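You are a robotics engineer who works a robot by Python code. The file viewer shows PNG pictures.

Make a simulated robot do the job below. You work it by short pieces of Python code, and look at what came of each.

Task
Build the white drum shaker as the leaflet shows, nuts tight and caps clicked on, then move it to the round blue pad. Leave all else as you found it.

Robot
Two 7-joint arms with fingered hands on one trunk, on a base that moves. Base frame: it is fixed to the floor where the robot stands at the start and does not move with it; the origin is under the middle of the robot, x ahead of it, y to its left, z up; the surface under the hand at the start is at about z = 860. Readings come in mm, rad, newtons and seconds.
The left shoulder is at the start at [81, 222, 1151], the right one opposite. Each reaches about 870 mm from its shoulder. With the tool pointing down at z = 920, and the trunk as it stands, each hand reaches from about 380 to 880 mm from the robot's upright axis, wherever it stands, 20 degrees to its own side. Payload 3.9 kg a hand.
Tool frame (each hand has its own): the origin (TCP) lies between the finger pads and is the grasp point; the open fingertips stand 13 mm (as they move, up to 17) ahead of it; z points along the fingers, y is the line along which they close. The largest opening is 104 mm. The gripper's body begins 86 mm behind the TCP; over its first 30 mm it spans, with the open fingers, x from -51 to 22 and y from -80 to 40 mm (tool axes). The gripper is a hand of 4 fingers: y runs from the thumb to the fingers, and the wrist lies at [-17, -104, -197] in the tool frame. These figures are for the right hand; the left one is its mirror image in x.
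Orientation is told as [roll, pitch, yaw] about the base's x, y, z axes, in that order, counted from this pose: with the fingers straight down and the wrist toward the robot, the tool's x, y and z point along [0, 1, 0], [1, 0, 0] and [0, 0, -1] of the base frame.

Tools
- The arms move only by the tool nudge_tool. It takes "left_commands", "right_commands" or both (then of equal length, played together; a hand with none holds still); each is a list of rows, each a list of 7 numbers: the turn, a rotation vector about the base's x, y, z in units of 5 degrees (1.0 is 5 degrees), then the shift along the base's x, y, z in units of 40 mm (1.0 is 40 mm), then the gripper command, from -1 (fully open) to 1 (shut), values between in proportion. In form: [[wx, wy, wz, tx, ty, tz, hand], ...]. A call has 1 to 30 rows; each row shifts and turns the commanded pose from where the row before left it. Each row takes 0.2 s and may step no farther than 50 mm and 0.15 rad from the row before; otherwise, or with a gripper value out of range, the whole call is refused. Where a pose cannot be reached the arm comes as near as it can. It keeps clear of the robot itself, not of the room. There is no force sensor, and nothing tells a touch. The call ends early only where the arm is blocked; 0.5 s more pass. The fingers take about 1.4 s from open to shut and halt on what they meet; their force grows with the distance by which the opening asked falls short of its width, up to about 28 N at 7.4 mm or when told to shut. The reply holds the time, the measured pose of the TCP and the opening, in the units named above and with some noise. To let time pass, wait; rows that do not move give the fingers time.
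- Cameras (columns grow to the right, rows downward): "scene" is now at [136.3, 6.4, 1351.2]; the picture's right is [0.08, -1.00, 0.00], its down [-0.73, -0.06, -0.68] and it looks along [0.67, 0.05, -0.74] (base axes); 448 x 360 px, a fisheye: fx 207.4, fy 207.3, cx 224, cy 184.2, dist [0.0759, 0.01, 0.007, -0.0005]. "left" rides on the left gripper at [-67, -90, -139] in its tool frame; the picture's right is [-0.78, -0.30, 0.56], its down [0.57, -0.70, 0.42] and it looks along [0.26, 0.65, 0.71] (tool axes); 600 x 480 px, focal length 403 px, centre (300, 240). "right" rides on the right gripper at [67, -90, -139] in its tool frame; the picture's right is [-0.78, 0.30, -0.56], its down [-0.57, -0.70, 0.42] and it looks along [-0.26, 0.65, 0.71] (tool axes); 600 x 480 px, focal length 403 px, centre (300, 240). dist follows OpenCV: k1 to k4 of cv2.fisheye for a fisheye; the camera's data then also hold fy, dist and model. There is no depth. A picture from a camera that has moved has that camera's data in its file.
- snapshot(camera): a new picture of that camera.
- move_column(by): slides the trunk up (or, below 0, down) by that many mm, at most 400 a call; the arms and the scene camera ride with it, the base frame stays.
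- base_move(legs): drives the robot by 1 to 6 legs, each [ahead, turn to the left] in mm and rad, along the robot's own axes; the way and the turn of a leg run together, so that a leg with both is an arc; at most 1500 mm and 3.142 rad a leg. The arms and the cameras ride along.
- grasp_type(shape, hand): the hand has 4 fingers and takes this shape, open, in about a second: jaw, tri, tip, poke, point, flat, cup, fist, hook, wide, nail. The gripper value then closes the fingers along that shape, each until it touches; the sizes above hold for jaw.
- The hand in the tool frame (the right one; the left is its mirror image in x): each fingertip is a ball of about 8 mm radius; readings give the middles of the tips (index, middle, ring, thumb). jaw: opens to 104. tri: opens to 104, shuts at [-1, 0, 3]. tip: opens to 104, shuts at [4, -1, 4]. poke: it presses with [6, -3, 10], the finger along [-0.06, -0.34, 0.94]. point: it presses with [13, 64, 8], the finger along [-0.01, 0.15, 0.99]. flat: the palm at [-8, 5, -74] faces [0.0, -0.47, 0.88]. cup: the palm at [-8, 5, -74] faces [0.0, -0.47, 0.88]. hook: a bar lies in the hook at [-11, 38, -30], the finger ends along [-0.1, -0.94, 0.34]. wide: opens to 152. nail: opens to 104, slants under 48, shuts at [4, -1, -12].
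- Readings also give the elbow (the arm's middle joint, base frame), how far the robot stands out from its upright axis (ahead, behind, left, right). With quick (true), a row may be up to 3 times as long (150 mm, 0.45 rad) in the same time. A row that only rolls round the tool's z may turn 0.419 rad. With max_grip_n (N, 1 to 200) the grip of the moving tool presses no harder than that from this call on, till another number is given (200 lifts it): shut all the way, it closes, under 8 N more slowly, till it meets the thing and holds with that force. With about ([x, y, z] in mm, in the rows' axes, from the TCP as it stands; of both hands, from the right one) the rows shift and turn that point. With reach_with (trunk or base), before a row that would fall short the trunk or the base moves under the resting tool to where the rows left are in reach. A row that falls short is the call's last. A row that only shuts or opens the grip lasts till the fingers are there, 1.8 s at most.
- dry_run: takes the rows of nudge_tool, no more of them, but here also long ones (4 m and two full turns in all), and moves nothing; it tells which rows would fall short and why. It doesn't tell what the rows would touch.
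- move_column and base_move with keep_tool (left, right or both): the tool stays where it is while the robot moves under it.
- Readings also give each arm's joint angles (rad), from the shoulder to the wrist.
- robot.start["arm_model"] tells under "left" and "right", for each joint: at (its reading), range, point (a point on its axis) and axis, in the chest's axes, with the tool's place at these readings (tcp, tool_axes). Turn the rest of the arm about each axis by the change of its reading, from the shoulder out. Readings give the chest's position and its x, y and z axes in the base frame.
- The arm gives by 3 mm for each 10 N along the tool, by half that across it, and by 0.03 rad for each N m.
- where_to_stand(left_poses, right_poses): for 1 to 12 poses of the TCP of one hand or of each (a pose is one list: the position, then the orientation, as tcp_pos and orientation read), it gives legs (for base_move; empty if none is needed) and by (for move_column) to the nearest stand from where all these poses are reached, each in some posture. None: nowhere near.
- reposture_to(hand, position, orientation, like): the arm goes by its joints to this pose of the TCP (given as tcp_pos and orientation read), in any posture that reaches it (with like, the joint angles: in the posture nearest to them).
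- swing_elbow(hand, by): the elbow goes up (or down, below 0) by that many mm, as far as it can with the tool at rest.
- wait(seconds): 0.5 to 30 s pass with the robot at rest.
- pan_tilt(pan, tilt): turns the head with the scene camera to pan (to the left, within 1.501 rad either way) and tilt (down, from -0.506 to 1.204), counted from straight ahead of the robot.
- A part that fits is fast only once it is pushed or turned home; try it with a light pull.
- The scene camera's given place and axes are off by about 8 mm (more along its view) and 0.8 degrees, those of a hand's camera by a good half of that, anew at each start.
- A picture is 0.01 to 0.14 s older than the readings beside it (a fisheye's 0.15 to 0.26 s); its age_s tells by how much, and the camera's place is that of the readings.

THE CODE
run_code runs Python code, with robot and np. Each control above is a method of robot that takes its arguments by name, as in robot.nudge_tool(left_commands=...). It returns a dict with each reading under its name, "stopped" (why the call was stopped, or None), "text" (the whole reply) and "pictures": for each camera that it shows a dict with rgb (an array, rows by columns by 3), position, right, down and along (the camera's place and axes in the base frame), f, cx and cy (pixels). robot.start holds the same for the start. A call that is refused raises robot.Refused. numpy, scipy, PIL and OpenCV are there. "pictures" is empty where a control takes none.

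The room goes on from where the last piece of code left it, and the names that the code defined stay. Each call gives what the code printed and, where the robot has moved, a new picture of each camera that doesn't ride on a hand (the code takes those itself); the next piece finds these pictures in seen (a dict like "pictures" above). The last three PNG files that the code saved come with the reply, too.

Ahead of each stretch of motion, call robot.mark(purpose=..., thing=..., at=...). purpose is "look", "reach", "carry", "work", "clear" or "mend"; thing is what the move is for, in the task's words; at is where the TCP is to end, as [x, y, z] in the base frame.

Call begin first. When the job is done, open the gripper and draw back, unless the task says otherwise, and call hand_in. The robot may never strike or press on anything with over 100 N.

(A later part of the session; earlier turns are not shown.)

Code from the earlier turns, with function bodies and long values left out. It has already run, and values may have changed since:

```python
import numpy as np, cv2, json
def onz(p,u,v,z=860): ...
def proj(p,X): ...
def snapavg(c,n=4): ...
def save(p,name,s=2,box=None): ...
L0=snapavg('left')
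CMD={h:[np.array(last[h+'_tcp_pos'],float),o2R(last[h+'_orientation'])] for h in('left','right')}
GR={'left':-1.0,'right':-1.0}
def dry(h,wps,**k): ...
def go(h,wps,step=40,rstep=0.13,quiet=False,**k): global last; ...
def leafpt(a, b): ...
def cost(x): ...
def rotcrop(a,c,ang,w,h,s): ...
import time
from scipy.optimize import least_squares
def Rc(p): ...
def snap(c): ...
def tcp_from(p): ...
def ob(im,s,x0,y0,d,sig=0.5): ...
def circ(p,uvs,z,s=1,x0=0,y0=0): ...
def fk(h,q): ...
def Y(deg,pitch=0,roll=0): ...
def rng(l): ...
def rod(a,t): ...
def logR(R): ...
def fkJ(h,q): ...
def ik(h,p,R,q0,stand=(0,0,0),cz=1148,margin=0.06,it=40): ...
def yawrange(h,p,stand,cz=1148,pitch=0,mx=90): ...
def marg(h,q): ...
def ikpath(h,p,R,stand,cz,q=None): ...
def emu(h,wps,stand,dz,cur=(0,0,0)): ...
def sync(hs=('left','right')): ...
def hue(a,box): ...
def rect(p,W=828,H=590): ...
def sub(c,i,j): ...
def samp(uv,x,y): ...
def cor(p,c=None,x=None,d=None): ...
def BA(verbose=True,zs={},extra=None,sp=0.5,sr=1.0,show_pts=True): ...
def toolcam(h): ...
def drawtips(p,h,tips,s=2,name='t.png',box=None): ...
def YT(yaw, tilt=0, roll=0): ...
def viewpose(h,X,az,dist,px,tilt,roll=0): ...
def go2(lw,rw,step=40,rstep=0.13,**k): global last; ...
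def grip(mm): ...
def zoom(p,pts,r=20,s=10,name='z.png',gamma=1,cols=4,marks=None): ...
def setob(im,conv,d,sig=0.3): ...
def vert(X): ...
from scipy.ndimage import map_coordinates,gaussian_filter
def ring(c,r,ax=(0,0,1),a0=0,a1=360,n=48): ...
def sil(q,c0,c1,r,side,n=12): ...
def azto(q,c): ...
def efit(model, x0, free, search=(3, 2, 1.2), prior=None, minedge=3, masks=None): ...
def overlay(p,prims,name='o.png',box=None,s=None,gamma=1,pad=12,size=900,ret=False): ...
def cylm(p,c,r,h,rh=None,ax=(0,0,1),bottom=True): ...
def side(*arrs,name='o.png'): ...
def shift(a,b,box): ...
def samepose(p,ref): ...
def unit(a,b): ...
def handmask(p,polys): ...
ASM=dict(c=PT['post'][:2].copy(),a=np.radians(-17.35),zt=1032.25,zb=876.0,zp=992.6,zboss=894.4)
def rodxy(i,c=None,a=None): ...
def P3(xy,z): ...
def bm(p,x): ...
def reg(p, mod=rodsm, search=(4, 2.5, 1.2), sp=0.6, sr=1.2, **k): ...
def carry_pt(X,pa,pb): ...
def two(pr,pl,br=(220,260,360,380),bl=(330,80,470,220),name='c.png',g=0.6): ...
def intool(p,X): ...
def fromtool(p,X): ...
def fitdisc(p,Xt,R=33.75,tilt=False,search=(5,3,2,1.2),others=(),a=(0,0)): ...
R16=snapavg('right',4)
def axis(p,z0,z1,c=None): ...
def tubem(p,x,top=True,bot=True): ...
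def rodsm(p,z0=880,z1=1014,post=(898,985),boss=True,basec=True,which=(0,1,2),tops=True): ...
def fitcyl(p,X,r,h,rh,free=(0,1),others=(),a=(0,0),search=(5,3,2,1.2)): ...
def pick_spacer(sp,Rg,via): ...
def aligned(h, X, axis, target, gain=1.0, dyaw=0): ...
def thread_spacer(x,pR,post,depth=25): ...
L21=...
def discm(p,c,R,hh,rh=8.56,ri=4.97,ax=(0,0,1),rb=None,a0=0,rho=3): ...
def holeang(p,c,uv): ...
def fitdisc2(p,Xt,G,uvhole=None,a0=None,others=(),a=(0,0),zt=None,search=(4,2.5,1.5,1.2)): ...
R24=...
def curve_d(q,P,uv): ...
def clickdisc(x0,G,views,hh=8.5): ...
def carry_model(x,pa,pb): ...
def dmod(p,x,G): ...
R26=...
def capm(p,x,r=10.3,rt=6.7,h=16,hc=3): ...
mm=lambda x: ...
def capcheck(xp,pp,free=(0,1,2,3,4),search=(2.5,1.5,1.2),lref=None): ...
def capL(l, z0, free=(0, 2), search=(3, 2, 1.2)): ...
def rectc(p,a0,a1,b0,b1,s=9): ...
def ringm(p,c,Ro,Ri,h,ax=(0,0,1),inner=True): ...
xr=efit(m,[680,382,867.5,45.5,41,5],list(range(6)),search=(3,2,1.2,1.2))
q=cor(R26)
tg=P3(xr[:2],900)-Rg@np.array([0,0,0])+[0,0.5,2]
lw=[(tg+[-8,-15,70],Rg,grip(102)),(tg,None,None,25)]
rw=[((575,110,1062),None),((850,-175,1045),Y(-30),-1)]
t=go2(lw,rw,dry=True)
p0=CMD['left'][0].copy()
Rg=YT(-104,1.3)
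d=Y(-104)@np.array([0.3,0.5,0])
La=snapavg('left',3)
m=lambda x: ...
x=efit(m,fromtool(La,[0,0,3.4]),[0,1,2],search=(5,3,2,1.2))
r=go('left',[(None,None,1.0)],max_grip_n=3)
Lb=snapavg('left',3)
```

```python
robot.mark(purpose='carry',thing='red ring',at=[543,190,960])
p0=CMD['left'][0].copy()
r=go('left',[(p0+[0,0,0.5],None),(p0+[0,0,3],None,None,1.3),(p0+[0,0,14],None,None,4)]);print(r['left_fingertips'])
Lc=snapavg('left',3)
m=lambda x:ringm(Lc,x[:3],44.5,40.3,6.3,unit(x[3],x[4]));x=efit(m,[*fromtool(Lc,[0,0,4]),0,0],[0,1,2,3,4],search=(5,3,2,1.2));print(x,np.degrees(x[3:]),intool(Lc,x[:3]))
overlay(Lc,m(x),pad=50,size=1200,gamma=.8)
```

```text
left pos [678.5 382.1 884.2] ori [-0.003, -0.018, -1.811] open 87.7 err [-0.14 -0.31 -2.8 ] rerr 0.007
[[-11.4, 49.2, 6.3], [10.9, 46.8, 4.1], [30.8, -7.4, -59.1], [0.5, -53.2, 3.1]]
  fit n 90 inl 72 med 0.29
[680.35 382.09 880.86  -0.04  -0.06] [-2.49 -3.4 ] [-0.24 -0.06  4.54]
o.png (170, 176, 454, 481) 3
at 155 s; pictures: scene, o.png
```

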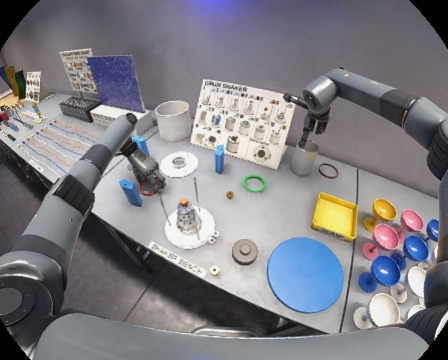

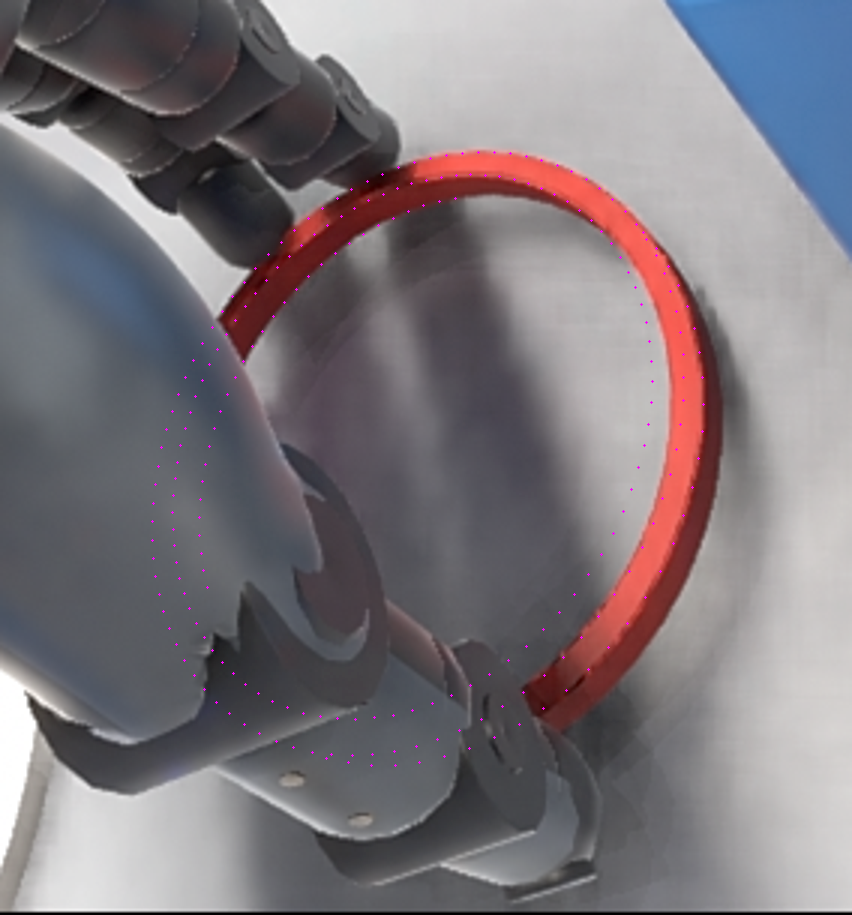

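```python
import io,contextlib
def escore(model,x):
    s=0
    for p,P,T in model(x):
        q=cor(p)
        if '_g' not in p:p['_g']=[gaussian_filter(255*(p['rgb'][...,k]/255.)**0.8,0.6) for k in range(3)]
        uv=proj(q,P);t=proj(q,P+0.1*T)-uv;t/=np.linalg.norm(t,axis=1)[:,None];nn=np.c_[-t[:,1],t[:,0]]
        a=uv+0.6*nn-.5;b=uv-0.6*nn-.5
        d=np.sqrt(np.mean([(map_coordinates(g,[a[:,1],a[:,0]],order=1,mode='nearest')-map_coordinates(g,[b[:,1],b[:,0]],order=1,mode='nearest'))**2 for g in p['_g']],0))
        ok=(uv.min(1)>1)&(uv[:,0]<p['rgb'].shape[1]-1)&(uv[:,1]<p['rgb'].shape[0]-1)
        if 'mask' in p: ok&=~p['mask'][np.clip(uv[:,1].astype(int),0,479),np.clip(uv[:,0].astype(int),0,599)]
        s+=np.minimum(d,25)[ok].sum()
    return s
def mfit(model,x0,free,sig,n=14,search=(3,2,1.2),prior=None):
    rng_=np.random.default_rng(0);out=[]
    for i in range(n):
        x=np.array(x0,float)
        if i:x[free]+=rng_.normal(size=len(free))*np.array(sig)
        with contextlib.redirect_stdout(io.StringIO()):
            try:x=efit(model,x,free,search=search,prior=prior)
            except Exception as e:continue
        out.append((escore(model,x),x))
    out.sort(key=lambda t:-t[0])
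    for s,x in out[:3]:print('   %.0f'%s,x[free])
    return out[0][1]
t0=time.time()
x=mfit(m,[*fromtool(Lc,[-2,-1,4]),0,0],[0,1,2,3,4],[1.5,1.5,1.5,.03,.03]);print(np.degrees(x[3:]),intool(Lc,x[:3]),time.time()-t0)
xR=x.copy();Xt=intool(Lc,x[:3])
p0=CMD['left'][0].copy();Rp=YT(-104,1.3);tg=P3(ASM['c'],1056)-Y(-104)@np.array([Xt[0],Xt[1],0])
r=go('left',[(p0+[0,0,30],None,None,15),(p0+[-5,-20,130],None,None,28),(tg+[40,55,6],Rp,None,30),(tg,None,None,20)]);print(r['left_fingertips'])
L35=snapavg('left',4);reg(L35,post=None)
m=lambda x:ringm(L35,x[:3],44.5,40.3,6.3,unit(x[3],x[4]))
x=mfit(m,carry_model(xR,Lc,L35),[0,1,2,3,4],[1,1,1,.02,.02]);print(np.degrees(x[3:]),intool(L35,x[:3]))
overlay(L35,m(x),box=(150,150,600,480),s=3,gamma=.8)
```

```text
3102 [679.93 385.29 881.8   -0.03  -0.01]
   3084 [679.95 385.12 881.48  -0.03  -0.01]
   3023 [679.88 382.85 878.39  -0.03   0.01]
[-1.73 -0.66] [-1.4  -3.05  3.55] 6.772712469100952
left pos [ 544.5  186.1 1052.8] ori [-0.003, -0.018, -1.811] open 87.7 err [ 1.29 -0.51 -3.2 ] rerr 0.007
[[-11.4, 49.2, 6.3], [10.9, 46.8, 4.1], [30.8, -7.4, -59.1], [0.5, -53.2, 3.1]]
  reg left [-0.29 -0.23  0.5   0.43  0.3  -0.4 ] n 119 inl 86
   3305 [ 544.13  189.09 1049.5    -0.03   -0.01]
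   3304 [ 544.13  189.04 1049.41   -0.03   -0.01]
   3302 [ 544.14  188.98 1049.29   -0.03   -0.01]
[-1.81 -0.83] [-1.2  -3.07  3.62]
o.png (150, 150, 600, 480) 3
at 159 s; pictures: scene, o.png
```

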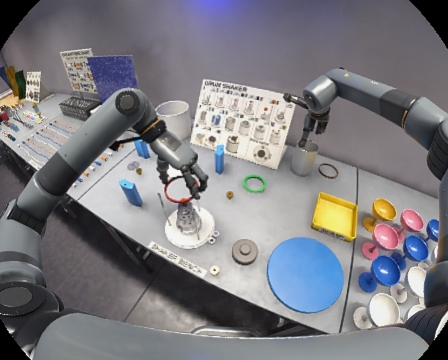

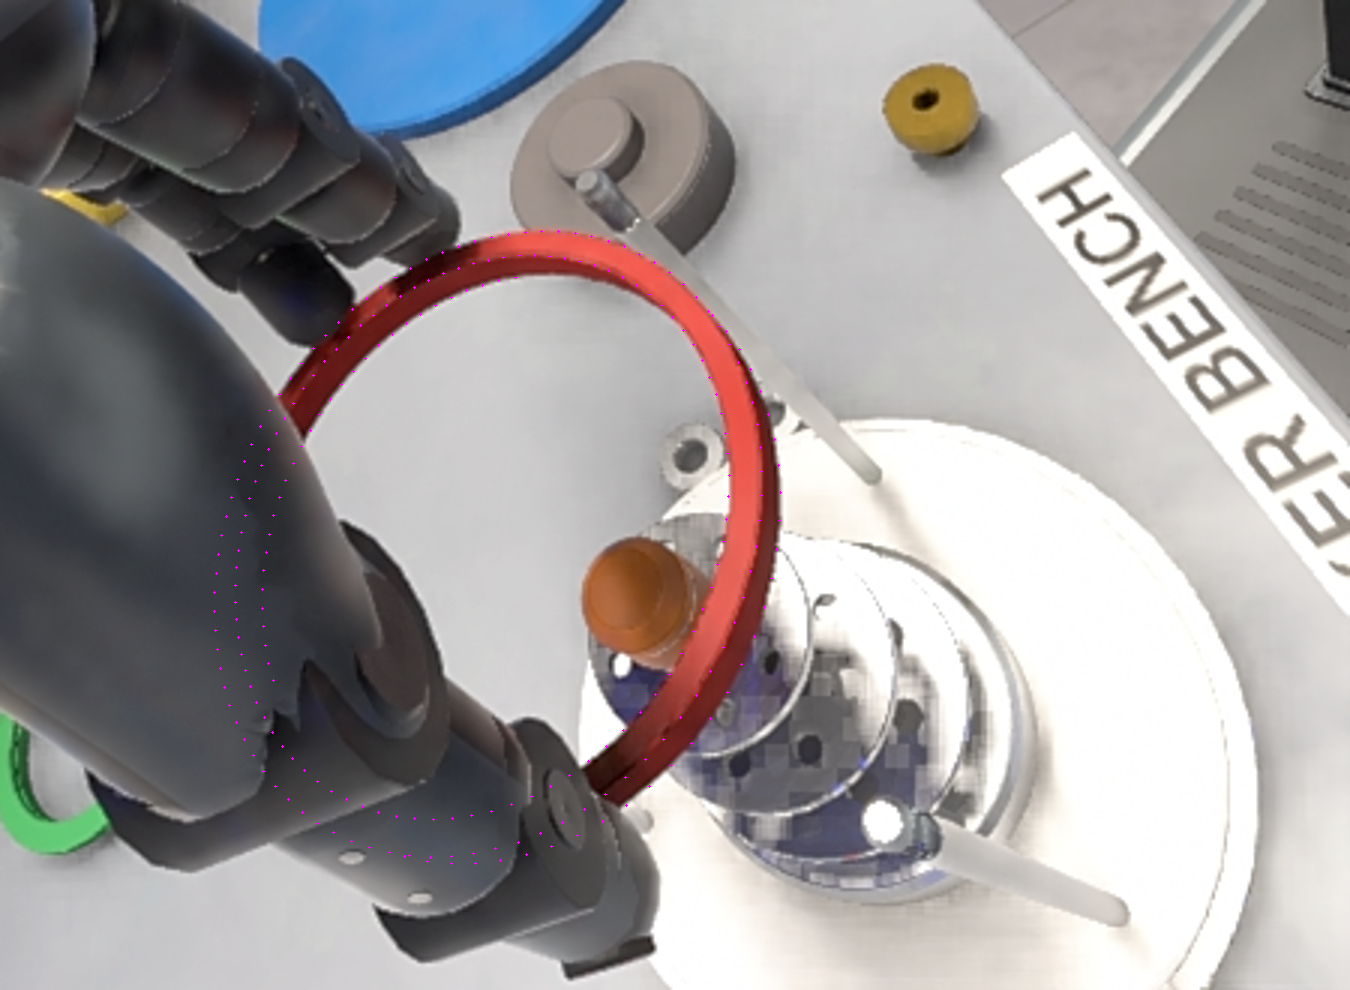

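```python
ax=unit(*x[3:5]);p1,Q1=aligned('left',x[:3],ax,P3(ASM['c'],968),1.0)
r=go('left',[(p1+[0,0,60],Q1,None,12),(p1,None,None,10)]);print(r['left_fingertips'])
L36=snapavg('left',4);reg(L36,post=None);S36=snapavg('scene',16)
m=lambda x:ringm(L36,x[:3],44.5,40.3,6.3,unit(x[3],x[4]))
y=carry_model(x,L35,L36);print('carried',y,np.degrees(y[3:]));y2=mfit(m,y,[0,1,2,3,4],[.7,.7,.7,.01,.01],n=6)
overlay(L36,m(y)+rodsm(L36,post=None),box=(100,100,600,480),s=3,gamma=.8,name='a.png')
reg(S36,search=(2.5,1.5,1),sp=1.5,sr=2,post=None,tops=False)
overlay(S36,[(S36,*ring(y[:3]-[0,0,3],42.4,unit(*y[3:5]),n=40))]+rodsm(S36,post=None,tops=False),box=(145,140,235,255),s=10,name='b.png')
```

```text
left pos [541.6 186.9 972.5] ori [-0.027, -0.043, -1.811] open 87.7 err [-0.28 -0.63 -2.06] rerr 0.004
[[-11.4, 49.2, 6.3], [10.9, 46.8, 4.1], [30.8, -7.4, -59.1], [0.5, -53.2, 3.1]]
  reg left [-0.05 -0.5   0.54  0.15  0.33 -0.76] n 109 inl 84
carried [542.35 189.57 969.49  -0.     0.  ] [-0.05  0.1 ]
   3030 [542.34 189.5  969.4   -0.     0.  ]
   3017 [542.34 189.36 969.23  -0.     0.  ]
   3012 [542.33 189.3  969.14  -0.     0.  ]
a.png (100, 100, 600, 480) 3
Traceback (most recent call last):
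  File "code89", line 8, in <module>
    reg(S36,search=(2.5,1.5,1),sp=1.5,sr=2,post=None,tops=False)
    ~~~^^^^^^^^^^^^^^^^^^^^^^^^^^^^^^^^^^^^^^^^^^^^^^^^^^^^^^^^^
  File "code33", line 15, in reg
    p['dp']=d;q=cor(p);M=mod(p,**k);P=np.vstack([m[1] for m in M]);T=np.vstack([m[2] for m in M])
                         ~~~^^^^^^^
TypeError: rodsm() got an unexpected keyword argument 'tops'
at 162 s; pictures: scene, a.png
```

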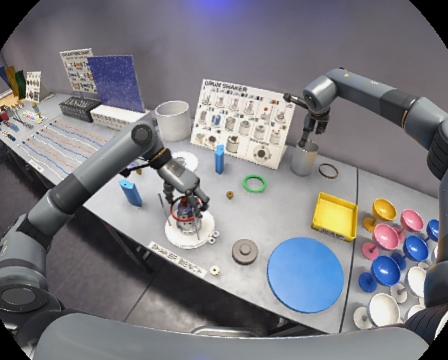

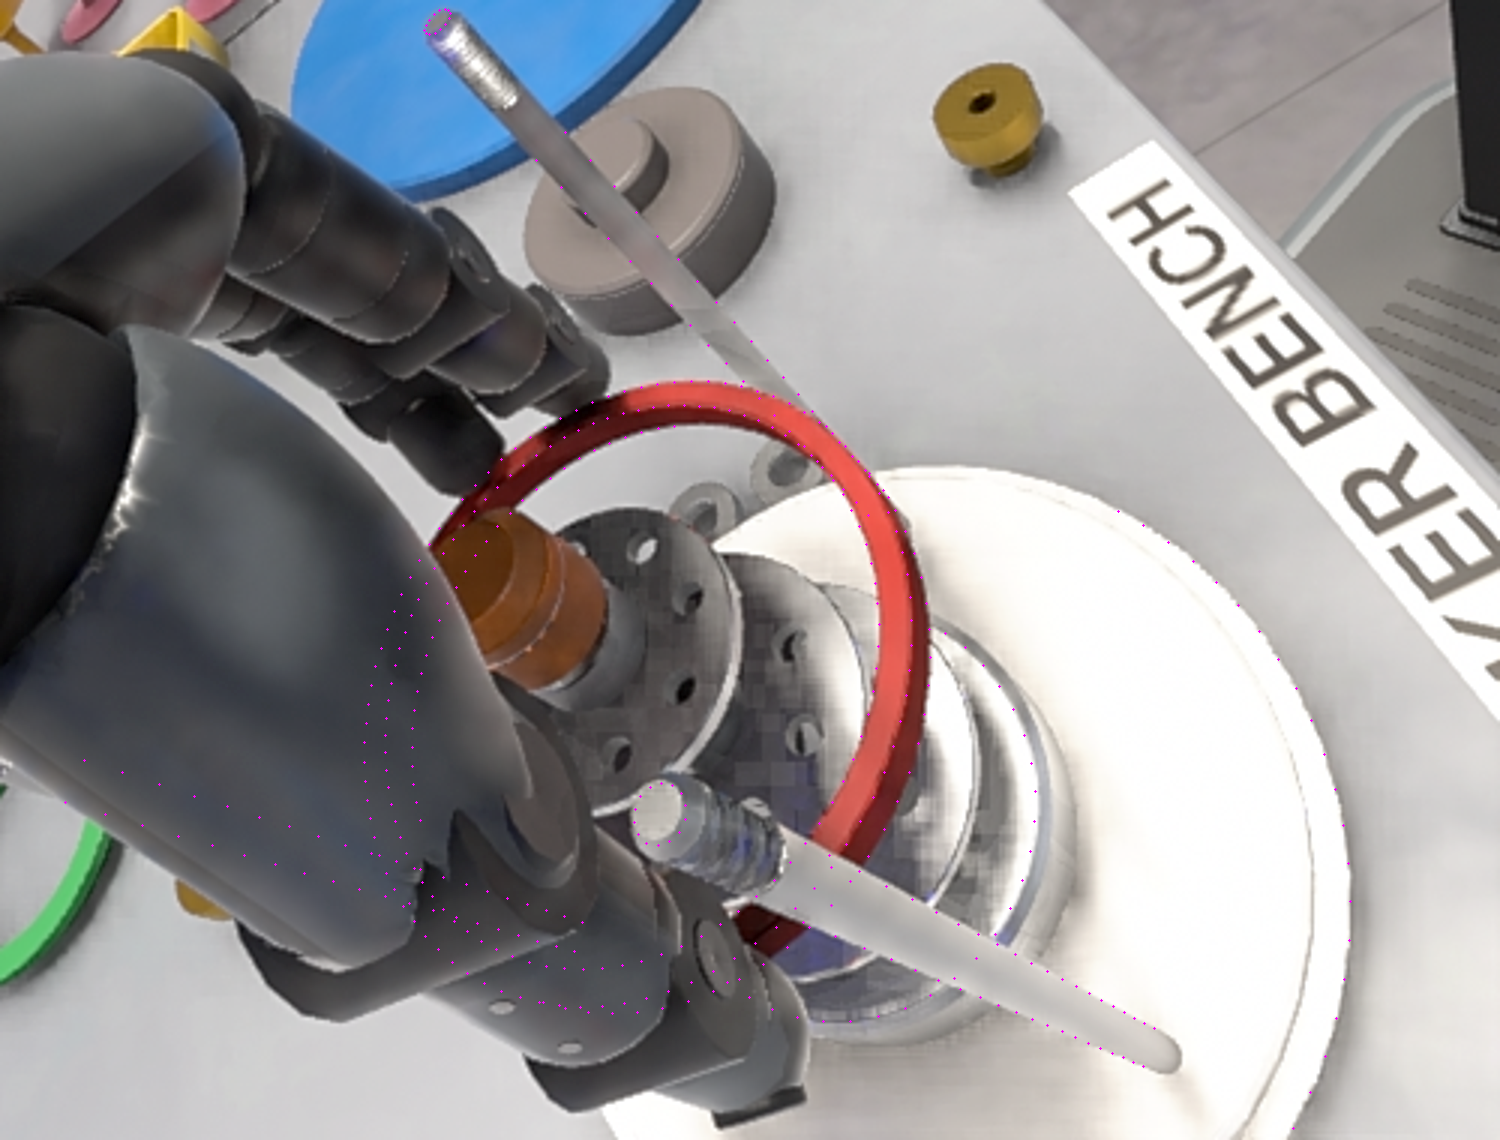

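```python
_reg=reg
def reg(p,mod=None,**k): return _reg(p,mod or rodsm,**k)
reg(L36,post=None);y=carry_model(x,L35,L36);print(y)
def basem(p):
    c=ASM['c'];q=cor(p);az=azto(q,P3(c,0))
    return [(p,*ring(P3(c,868.5),79.73,n=120))]+[(p,*sil(q,P3(rodxy(i),880),P3(rodxy(i),1030),2.85,s,20)) for i in range(3) for s in(1,-1)]
reg(S36,mod=basem,search=(2.5,1.5,1),sp=1.5,sr=2)
pr=[(S36,*ring(y[:3]-[0,0,3],42.4,unit(*y[3:5]),n=40))]+basem(S36)[:1]+sum([axis(S36,876,1033,rodxy(i)) for i in range(3)],[])
overlay(S36,pr,box=(145,165,235,255),s=13,name='b.png')
```

```text
reg left [ 0.33 -0.13  0.36  1.66 -1.37 -1.12] n 138 inl 96
[542.35 189.76 969.47  -0.     0.  ]
  reg scene [-1.57  0.59  5.22 -0.81  0.05 -4.82] n 191 inl 172
b.png (145, 165, 235, 255) 13
at 162 s; pictures: b.png
```

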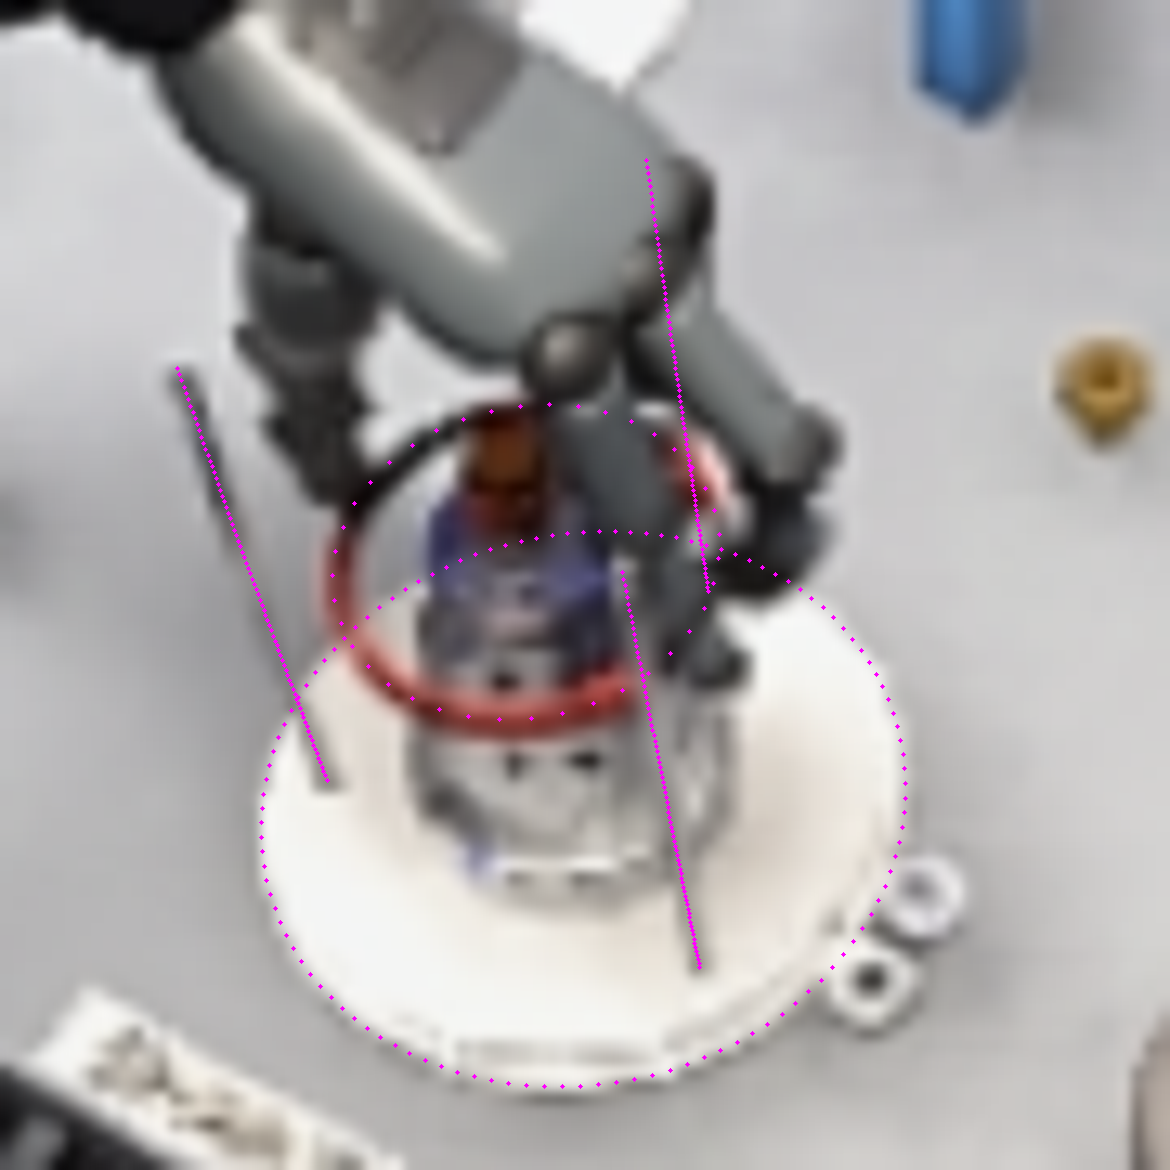

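```python
p0=CMD['left'][0]+[0.2,0.35,0]
r=go('left',[(p0+[0,0,-24],None,None,6)])
L37=snapavg('left',3);reg(L37,post=None);y=carry_model(x,L35,L37);print(y,np.degrees(y[3:]));e=ASM['c']-y[:2];print(e)
m=lambda x:ringm(L37,x[:3],44.5,40.3,6.3,unit(x[3],x[4]))
overlay(L37,m(y)+rodsm(L37,post=None),box=(100,40,600,480),s=3,gamma=.8,name='a.png')
```

```text
left pos [541.8 188.4 948.2] ori [-0.029, -0.043, -1.811] open 87.7 err [-0.28  0.52 -2.36] rerr 0.004
  reg left [-1.43  0.06  0.98 -0.25 -0.26 -1.25] n 121 inl 96
[541.82 189.63 945.8   -0.     0.  ] [-0.08  0.15]
[0.77 0.28]
a.png (100, 40, 600, 480) 3
at 163 s; pictures: scene, a.png
```

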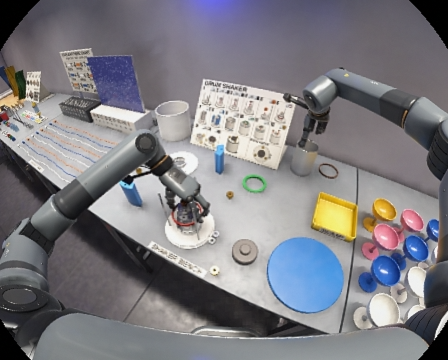

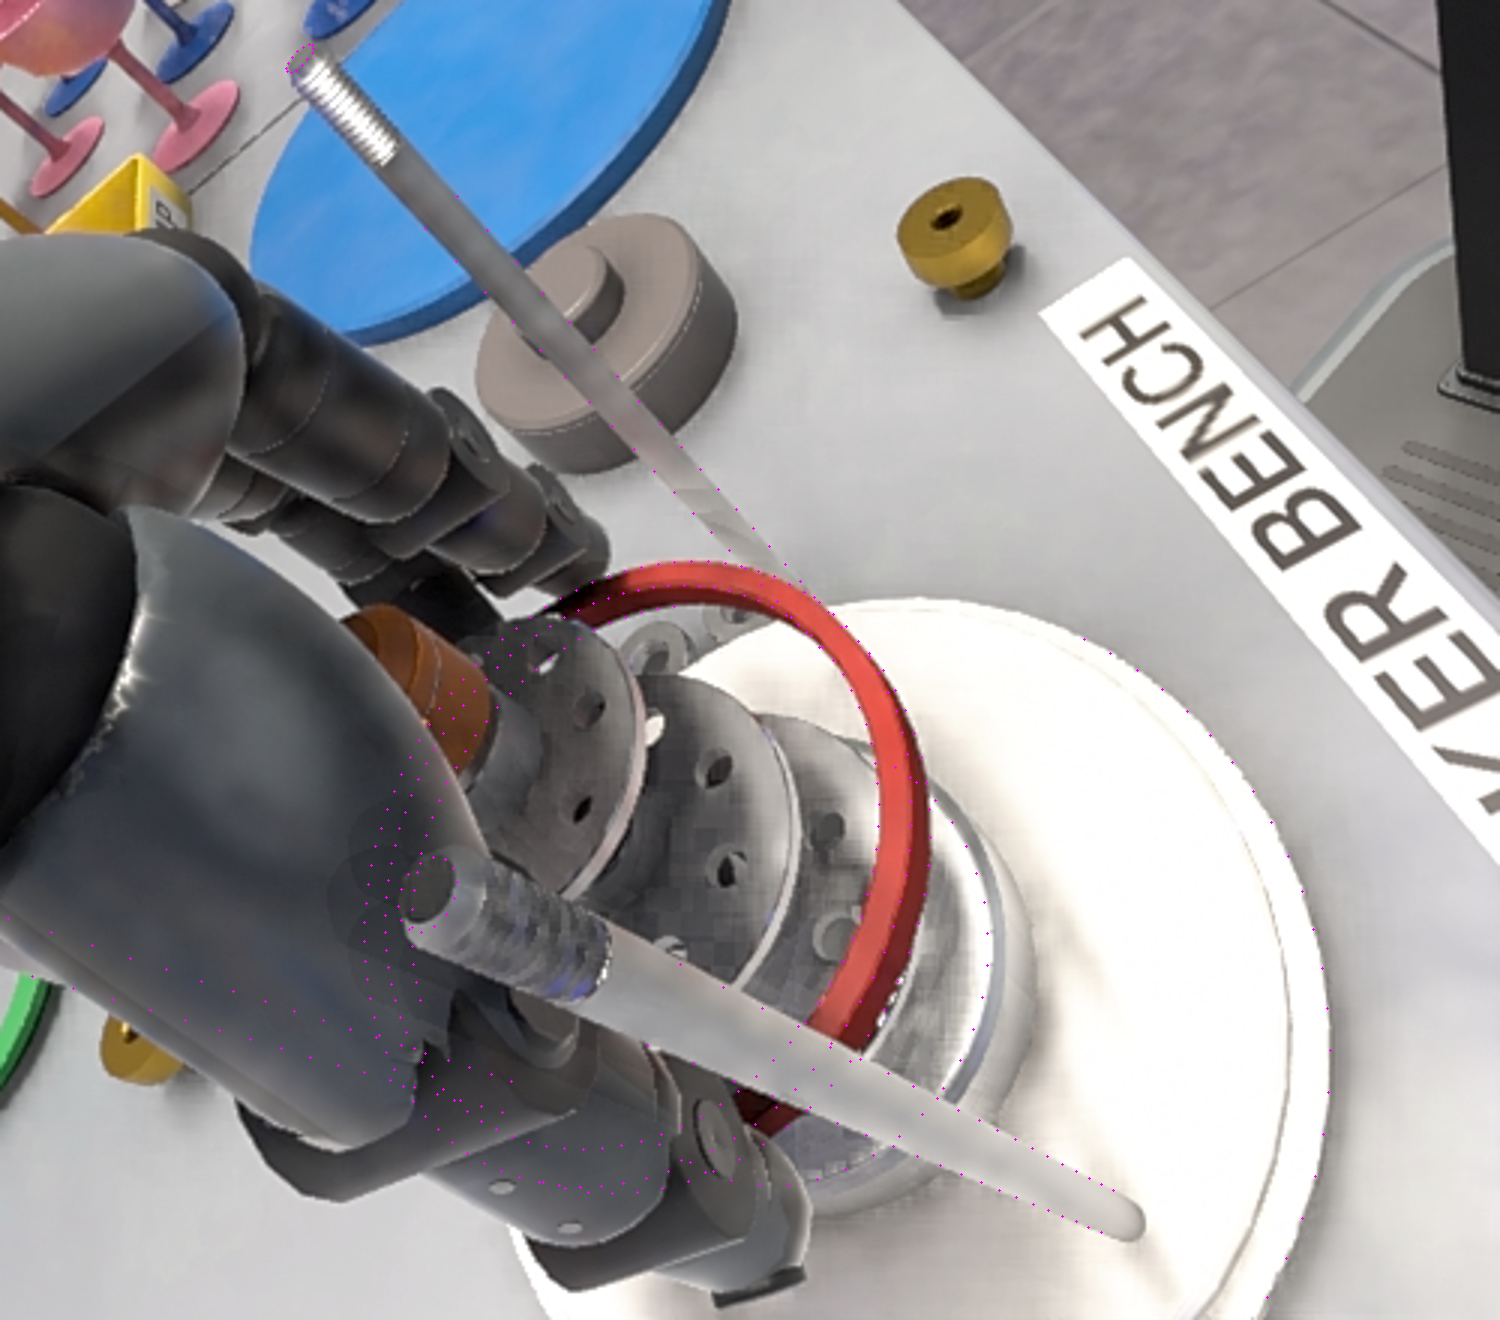

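```python
p0=CMD['left'][0]+[0.6,0.3,-8]
r=go('left',[(p0,None,None,4)],quiet=True)
robot.mark(purpose='clear',thing='red ring',at=[p0[0],p0[1],1055])
r=go('left',[(None,None,grip(102))]);print(r['left_fingertips'])
L38=snapavg('left',3);save(L38,'l.png',3,(100,40,600,480))
```

```text
left pos [541.7 188.3 939.6] ori [-0.029, -0.043, -1.811] open 101.4 err [-0.98  0.12 -2.96] rerr 0.004
[[-12.0, 53.0, 5.2], [11.0, 58.1, 4.4], [30.2, -7.3, -54.4], [0.6, -58.8, 1.5]]
at 165 s; pictures: scene, l.png
```

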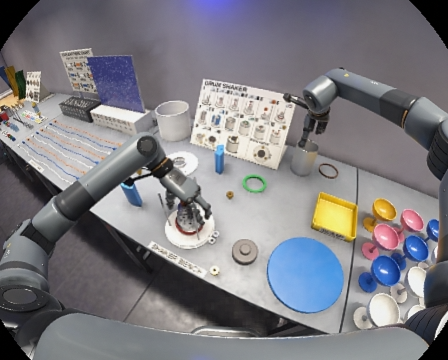

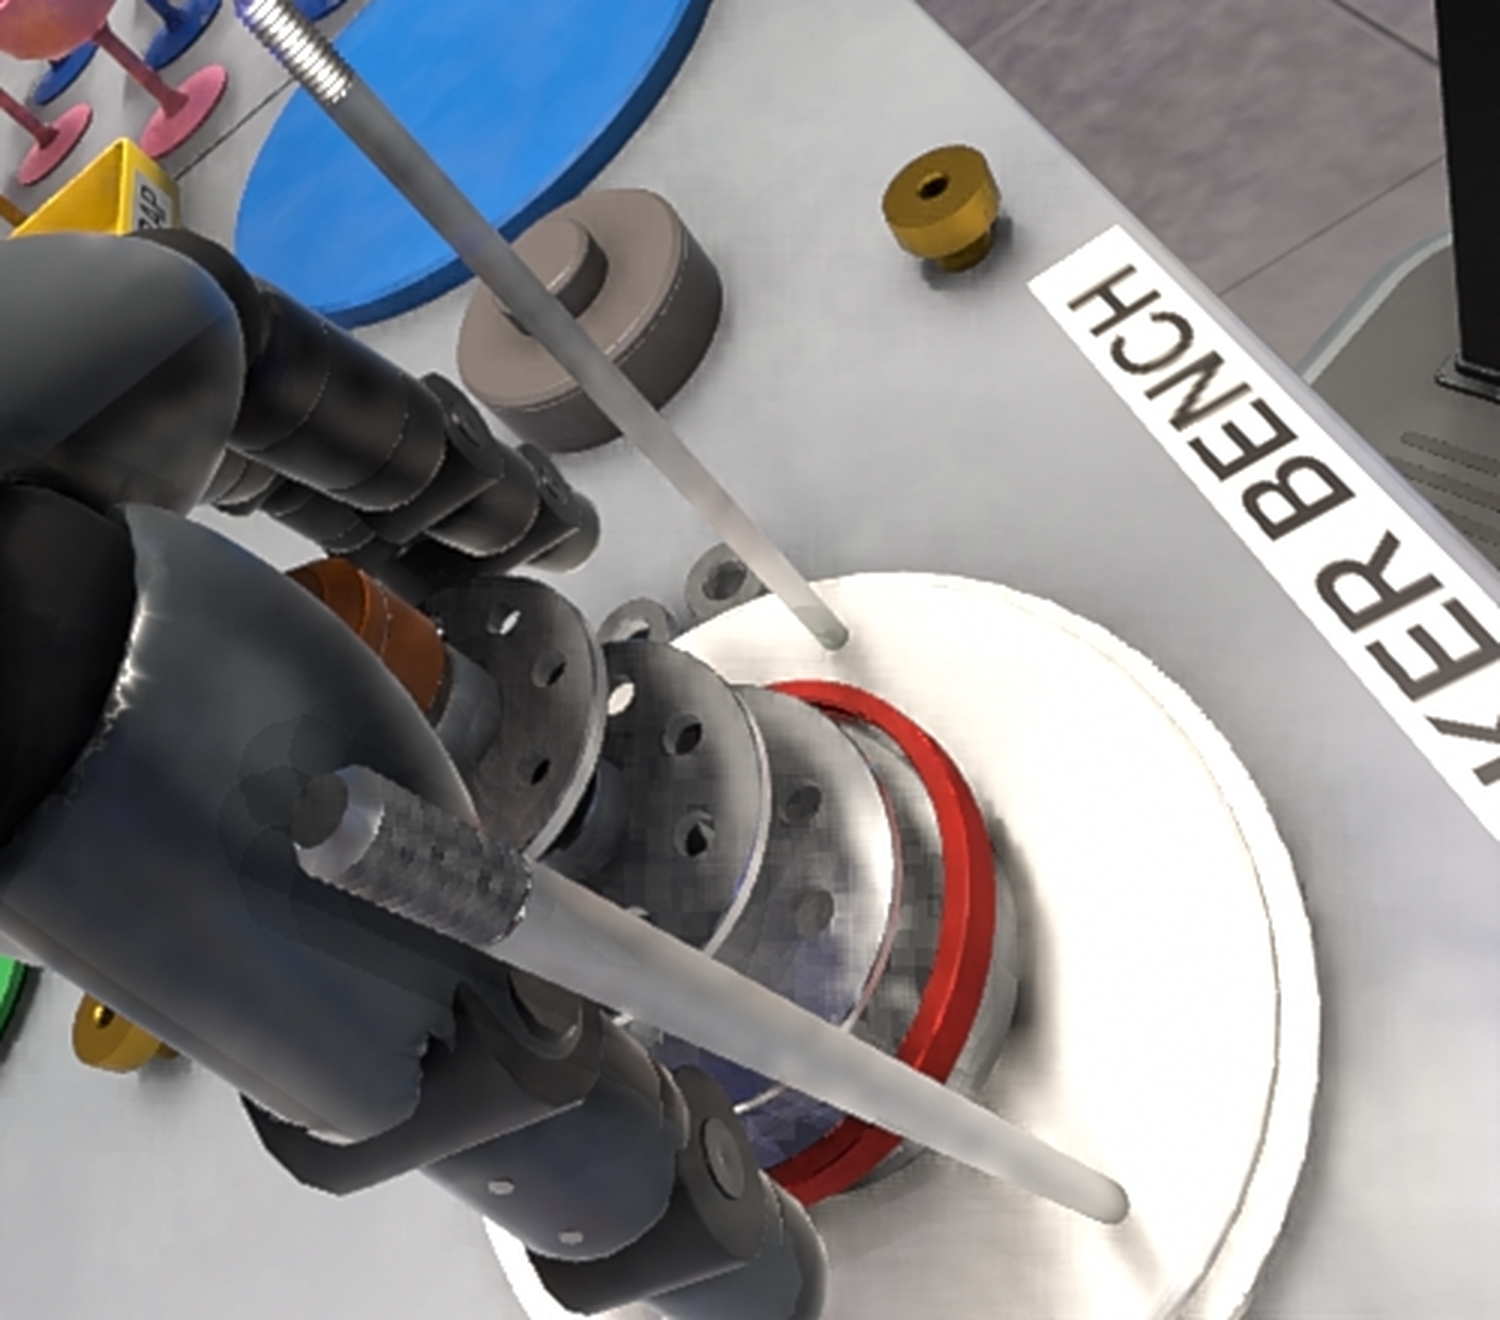

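```python
L38=snapavg('left',4);reg(L38,post=None,boss=False);S38=snapavg('scene',16);reg(S38,mod=basem,search=(2.5,1.5,1),sp=1.5,sr=2)
cL=zoom(L38,[(385,355)],r=100,s=6,name='a.png',gamma=.8);cS=zoom(S38,[(188,220)],r=28,s=18,name='b.png')
```

```text
reg left [ 0.52  0.58  0.53  1.18 -2.3  -1.21] n 108 inl 85
  reg scene [-1.72  0.79  4.86 -0.57  0.66 -3.3 ] n 182 inl 168
a.png [(285, 255)] tile 1200
b.png [(160, 192)] tile 1008
at 165 s; pictures: a.png, b.png
```

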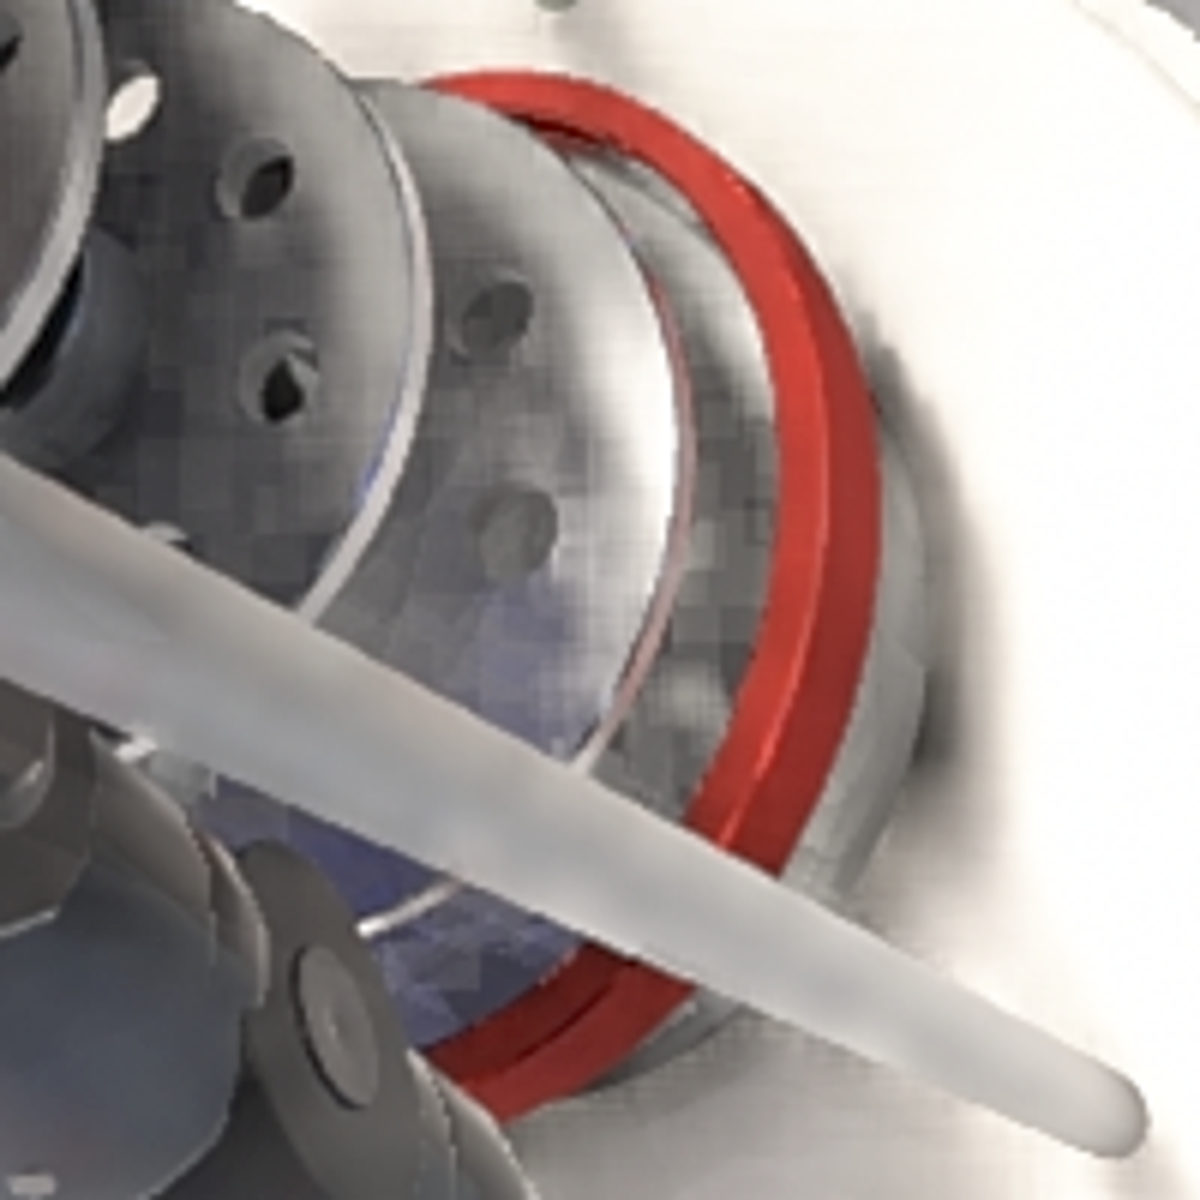

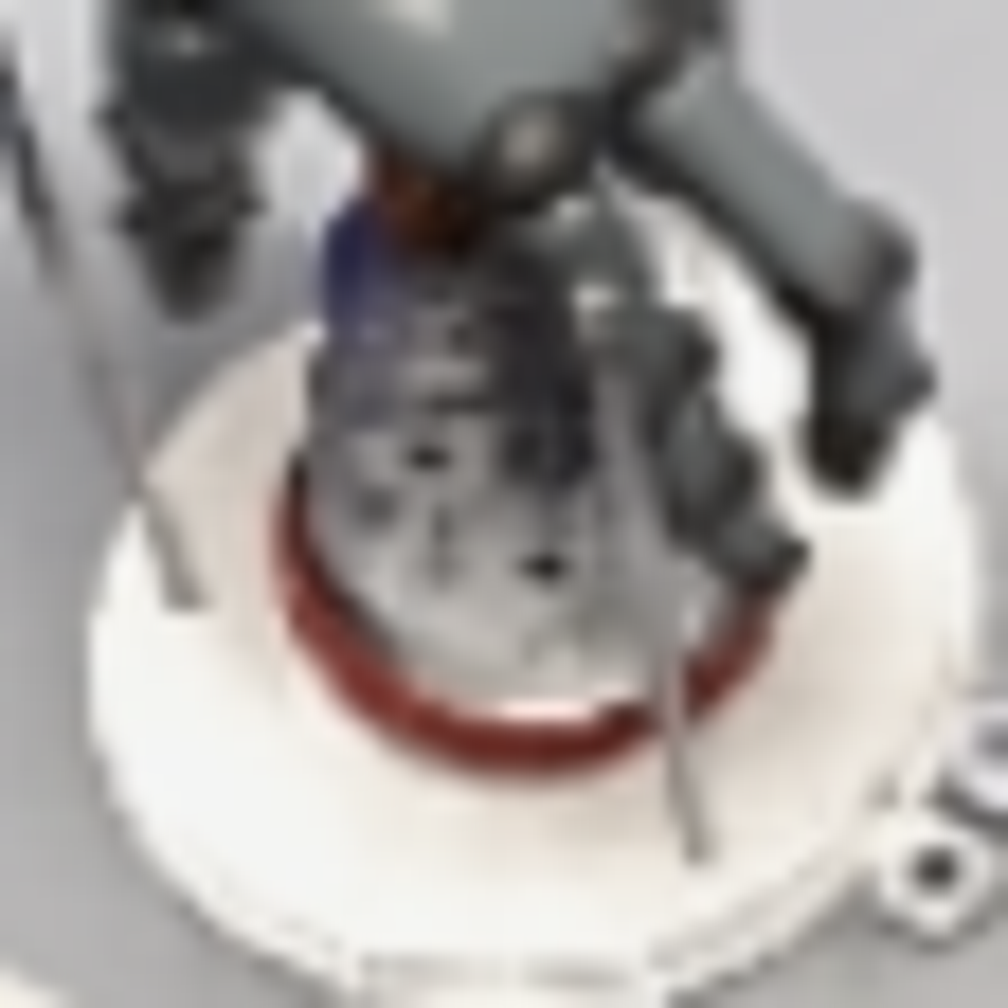

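```python
def ringclick(x0,views,Ro=44.5,Ri=40.3,h=6.3):
    def f(x):
        a=unit(x[3],x[4]);c=x[:3];C=dict(ot=ring(c,Ro,a,n=720)[0],it=ring(c,Ri,a,n=720)[0],ob=ring(c-h*a,Ro,a,n=720)[0],ib=ring(c-h*a,Ri,a,n=720)[0],mid=ring(c-h/2*a,(Ro+Ri)/2,a,n=720)[0]);r=[]
        for p,conv,d,w in views:
            q=cor(p)
            for k,L in d.items():r+=[w*curve_d(q,C[k],conv(*xy)) for xy in L]
        return np.array(r)
    s=least_squares(f,x0,x_scale=[1,1,1,.02,.02]);x=s.x;print('rms %.2f'%np.sqrt(np.mean(s.fun**2)),x[:3],np.degrees(x[3:5]));return x
vL=(L38,cL,dict(ot=[(430,82),(510,68),(600,85),(700,140),(770,220),(815,340),(829,480),(805,660),(760,770),(730,840),(620,980),(530,1065)],it=[(520,113),(600,135),(690,200),(750,300),(780,440),(765,620),(720,760),(690,815),(575,955),(500,1015),(430,1050)],ob=[(860,360),(882,490),(865,660),(820,800),(785,868),(690,995),(600,1070),(510,1120)]),1)
vS=(S38,cS,dict(mid=[(295,520),(330,640),(420,720),(530,748),(620,730),(720,680),(760,615)]),2)
xa=ringclick([*ASM['c'],895,0,-0.1],[vL]);xr2=ringclick(xa,[vL,vS])
a=unit(*xr2[3:]);print('offset of underside',(xr2[:3]-6.3*a)[:2]-ASM['c'],'high side',np.degrees(np.arctan2(-a[1],-a[0])),'tilt',np.degrees(np.arccos(a[2])))
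P=ring(xr2[:3]-6.3*a,40.3,a,n=12)[0]
for X in P:d=X[:2]-ASM['c'];print('%.0f r=%.1f z=%.1f'%(np.degrees(np.arctan2(d[1],d[0])),np.linalg.norm(d),X[2]))
```

```text
rms 0.41 [543.61 187.62 891.62] [  8.89 -12.35]
rms 0.49 [543.75 187.8  892.4 ] [  8.31 -12.04]
offset of underside [ 0.28 -0.83] high side 124.62619737059018 tilt 14.325229282384576
-1 r=40.2 z=880.5
28 r=40.1 z=885.3
58 r=39.5 z=890.4
88 r=38.7 z=894.4
119 r=38.2 z=896.2
151 r=38.6 z=895.4
-179 r=39.6 z=892.1
-149 r=40.5 z=887.2
-121 r=40.7 z=882.2
-91 r=40.3 z=878.2
-61 r=39.9 z=876.4
-31 r=39.9 z=877.2
at 165 s; pictures: none, as the robot has not moved
```

```python
def presspose(az,r,z,tilt,yaw=None):
    R=YT(az+180 if yaw is None else yaw,tilt);B=P3(ASM['c']+r*np.array([np.cos(np.radians(az)),np.sin(np.radians(az))]),z)
    return B-R@np.array([-13,62.8,0]),R
p0=CMD['left'][0].copy()
for az,tilt,yaw in[(136,5,None),(136,0,-55),(136,5,-60),(130,5,-55)]:
    a,R=presspose(az,47,1060,tilt,yaw);b,_=presspose(az,43,895,tilt,yaw)
    print(az,tilt,yaw,b,dry('left',[([p0[0],p0[1],1058],None),(a,R),(b,R)]).split('\n')[0])
```

```text
136 5 None [475.69 272.59 889.53] every row is in reach
136 0 -55 [486.29 278.68 895.  ] every row is in reach
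136 5 -60 [491.64 280.46 889.53] every row is in reach
130 5 -55 [489.72 281.55 889.53] every row is in reach
at 165 s; pictures: scene
```

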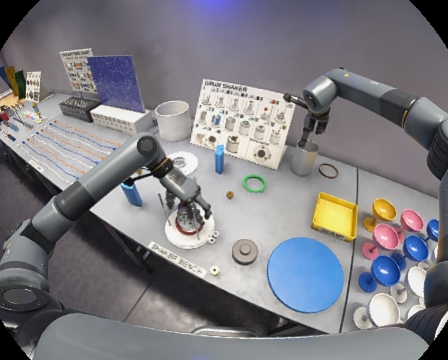

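```python
import inspect
La=snapavg('left',3);Sa=snapavg('scene',3);Ra=snapavg('right',3)
save(La,'a.png',1.6);save(Sa,'b.png',2.5);save(Ra,'c.png',1.6)
```

```text
at 165 s; pictures: a.png, b.png, c.png
```

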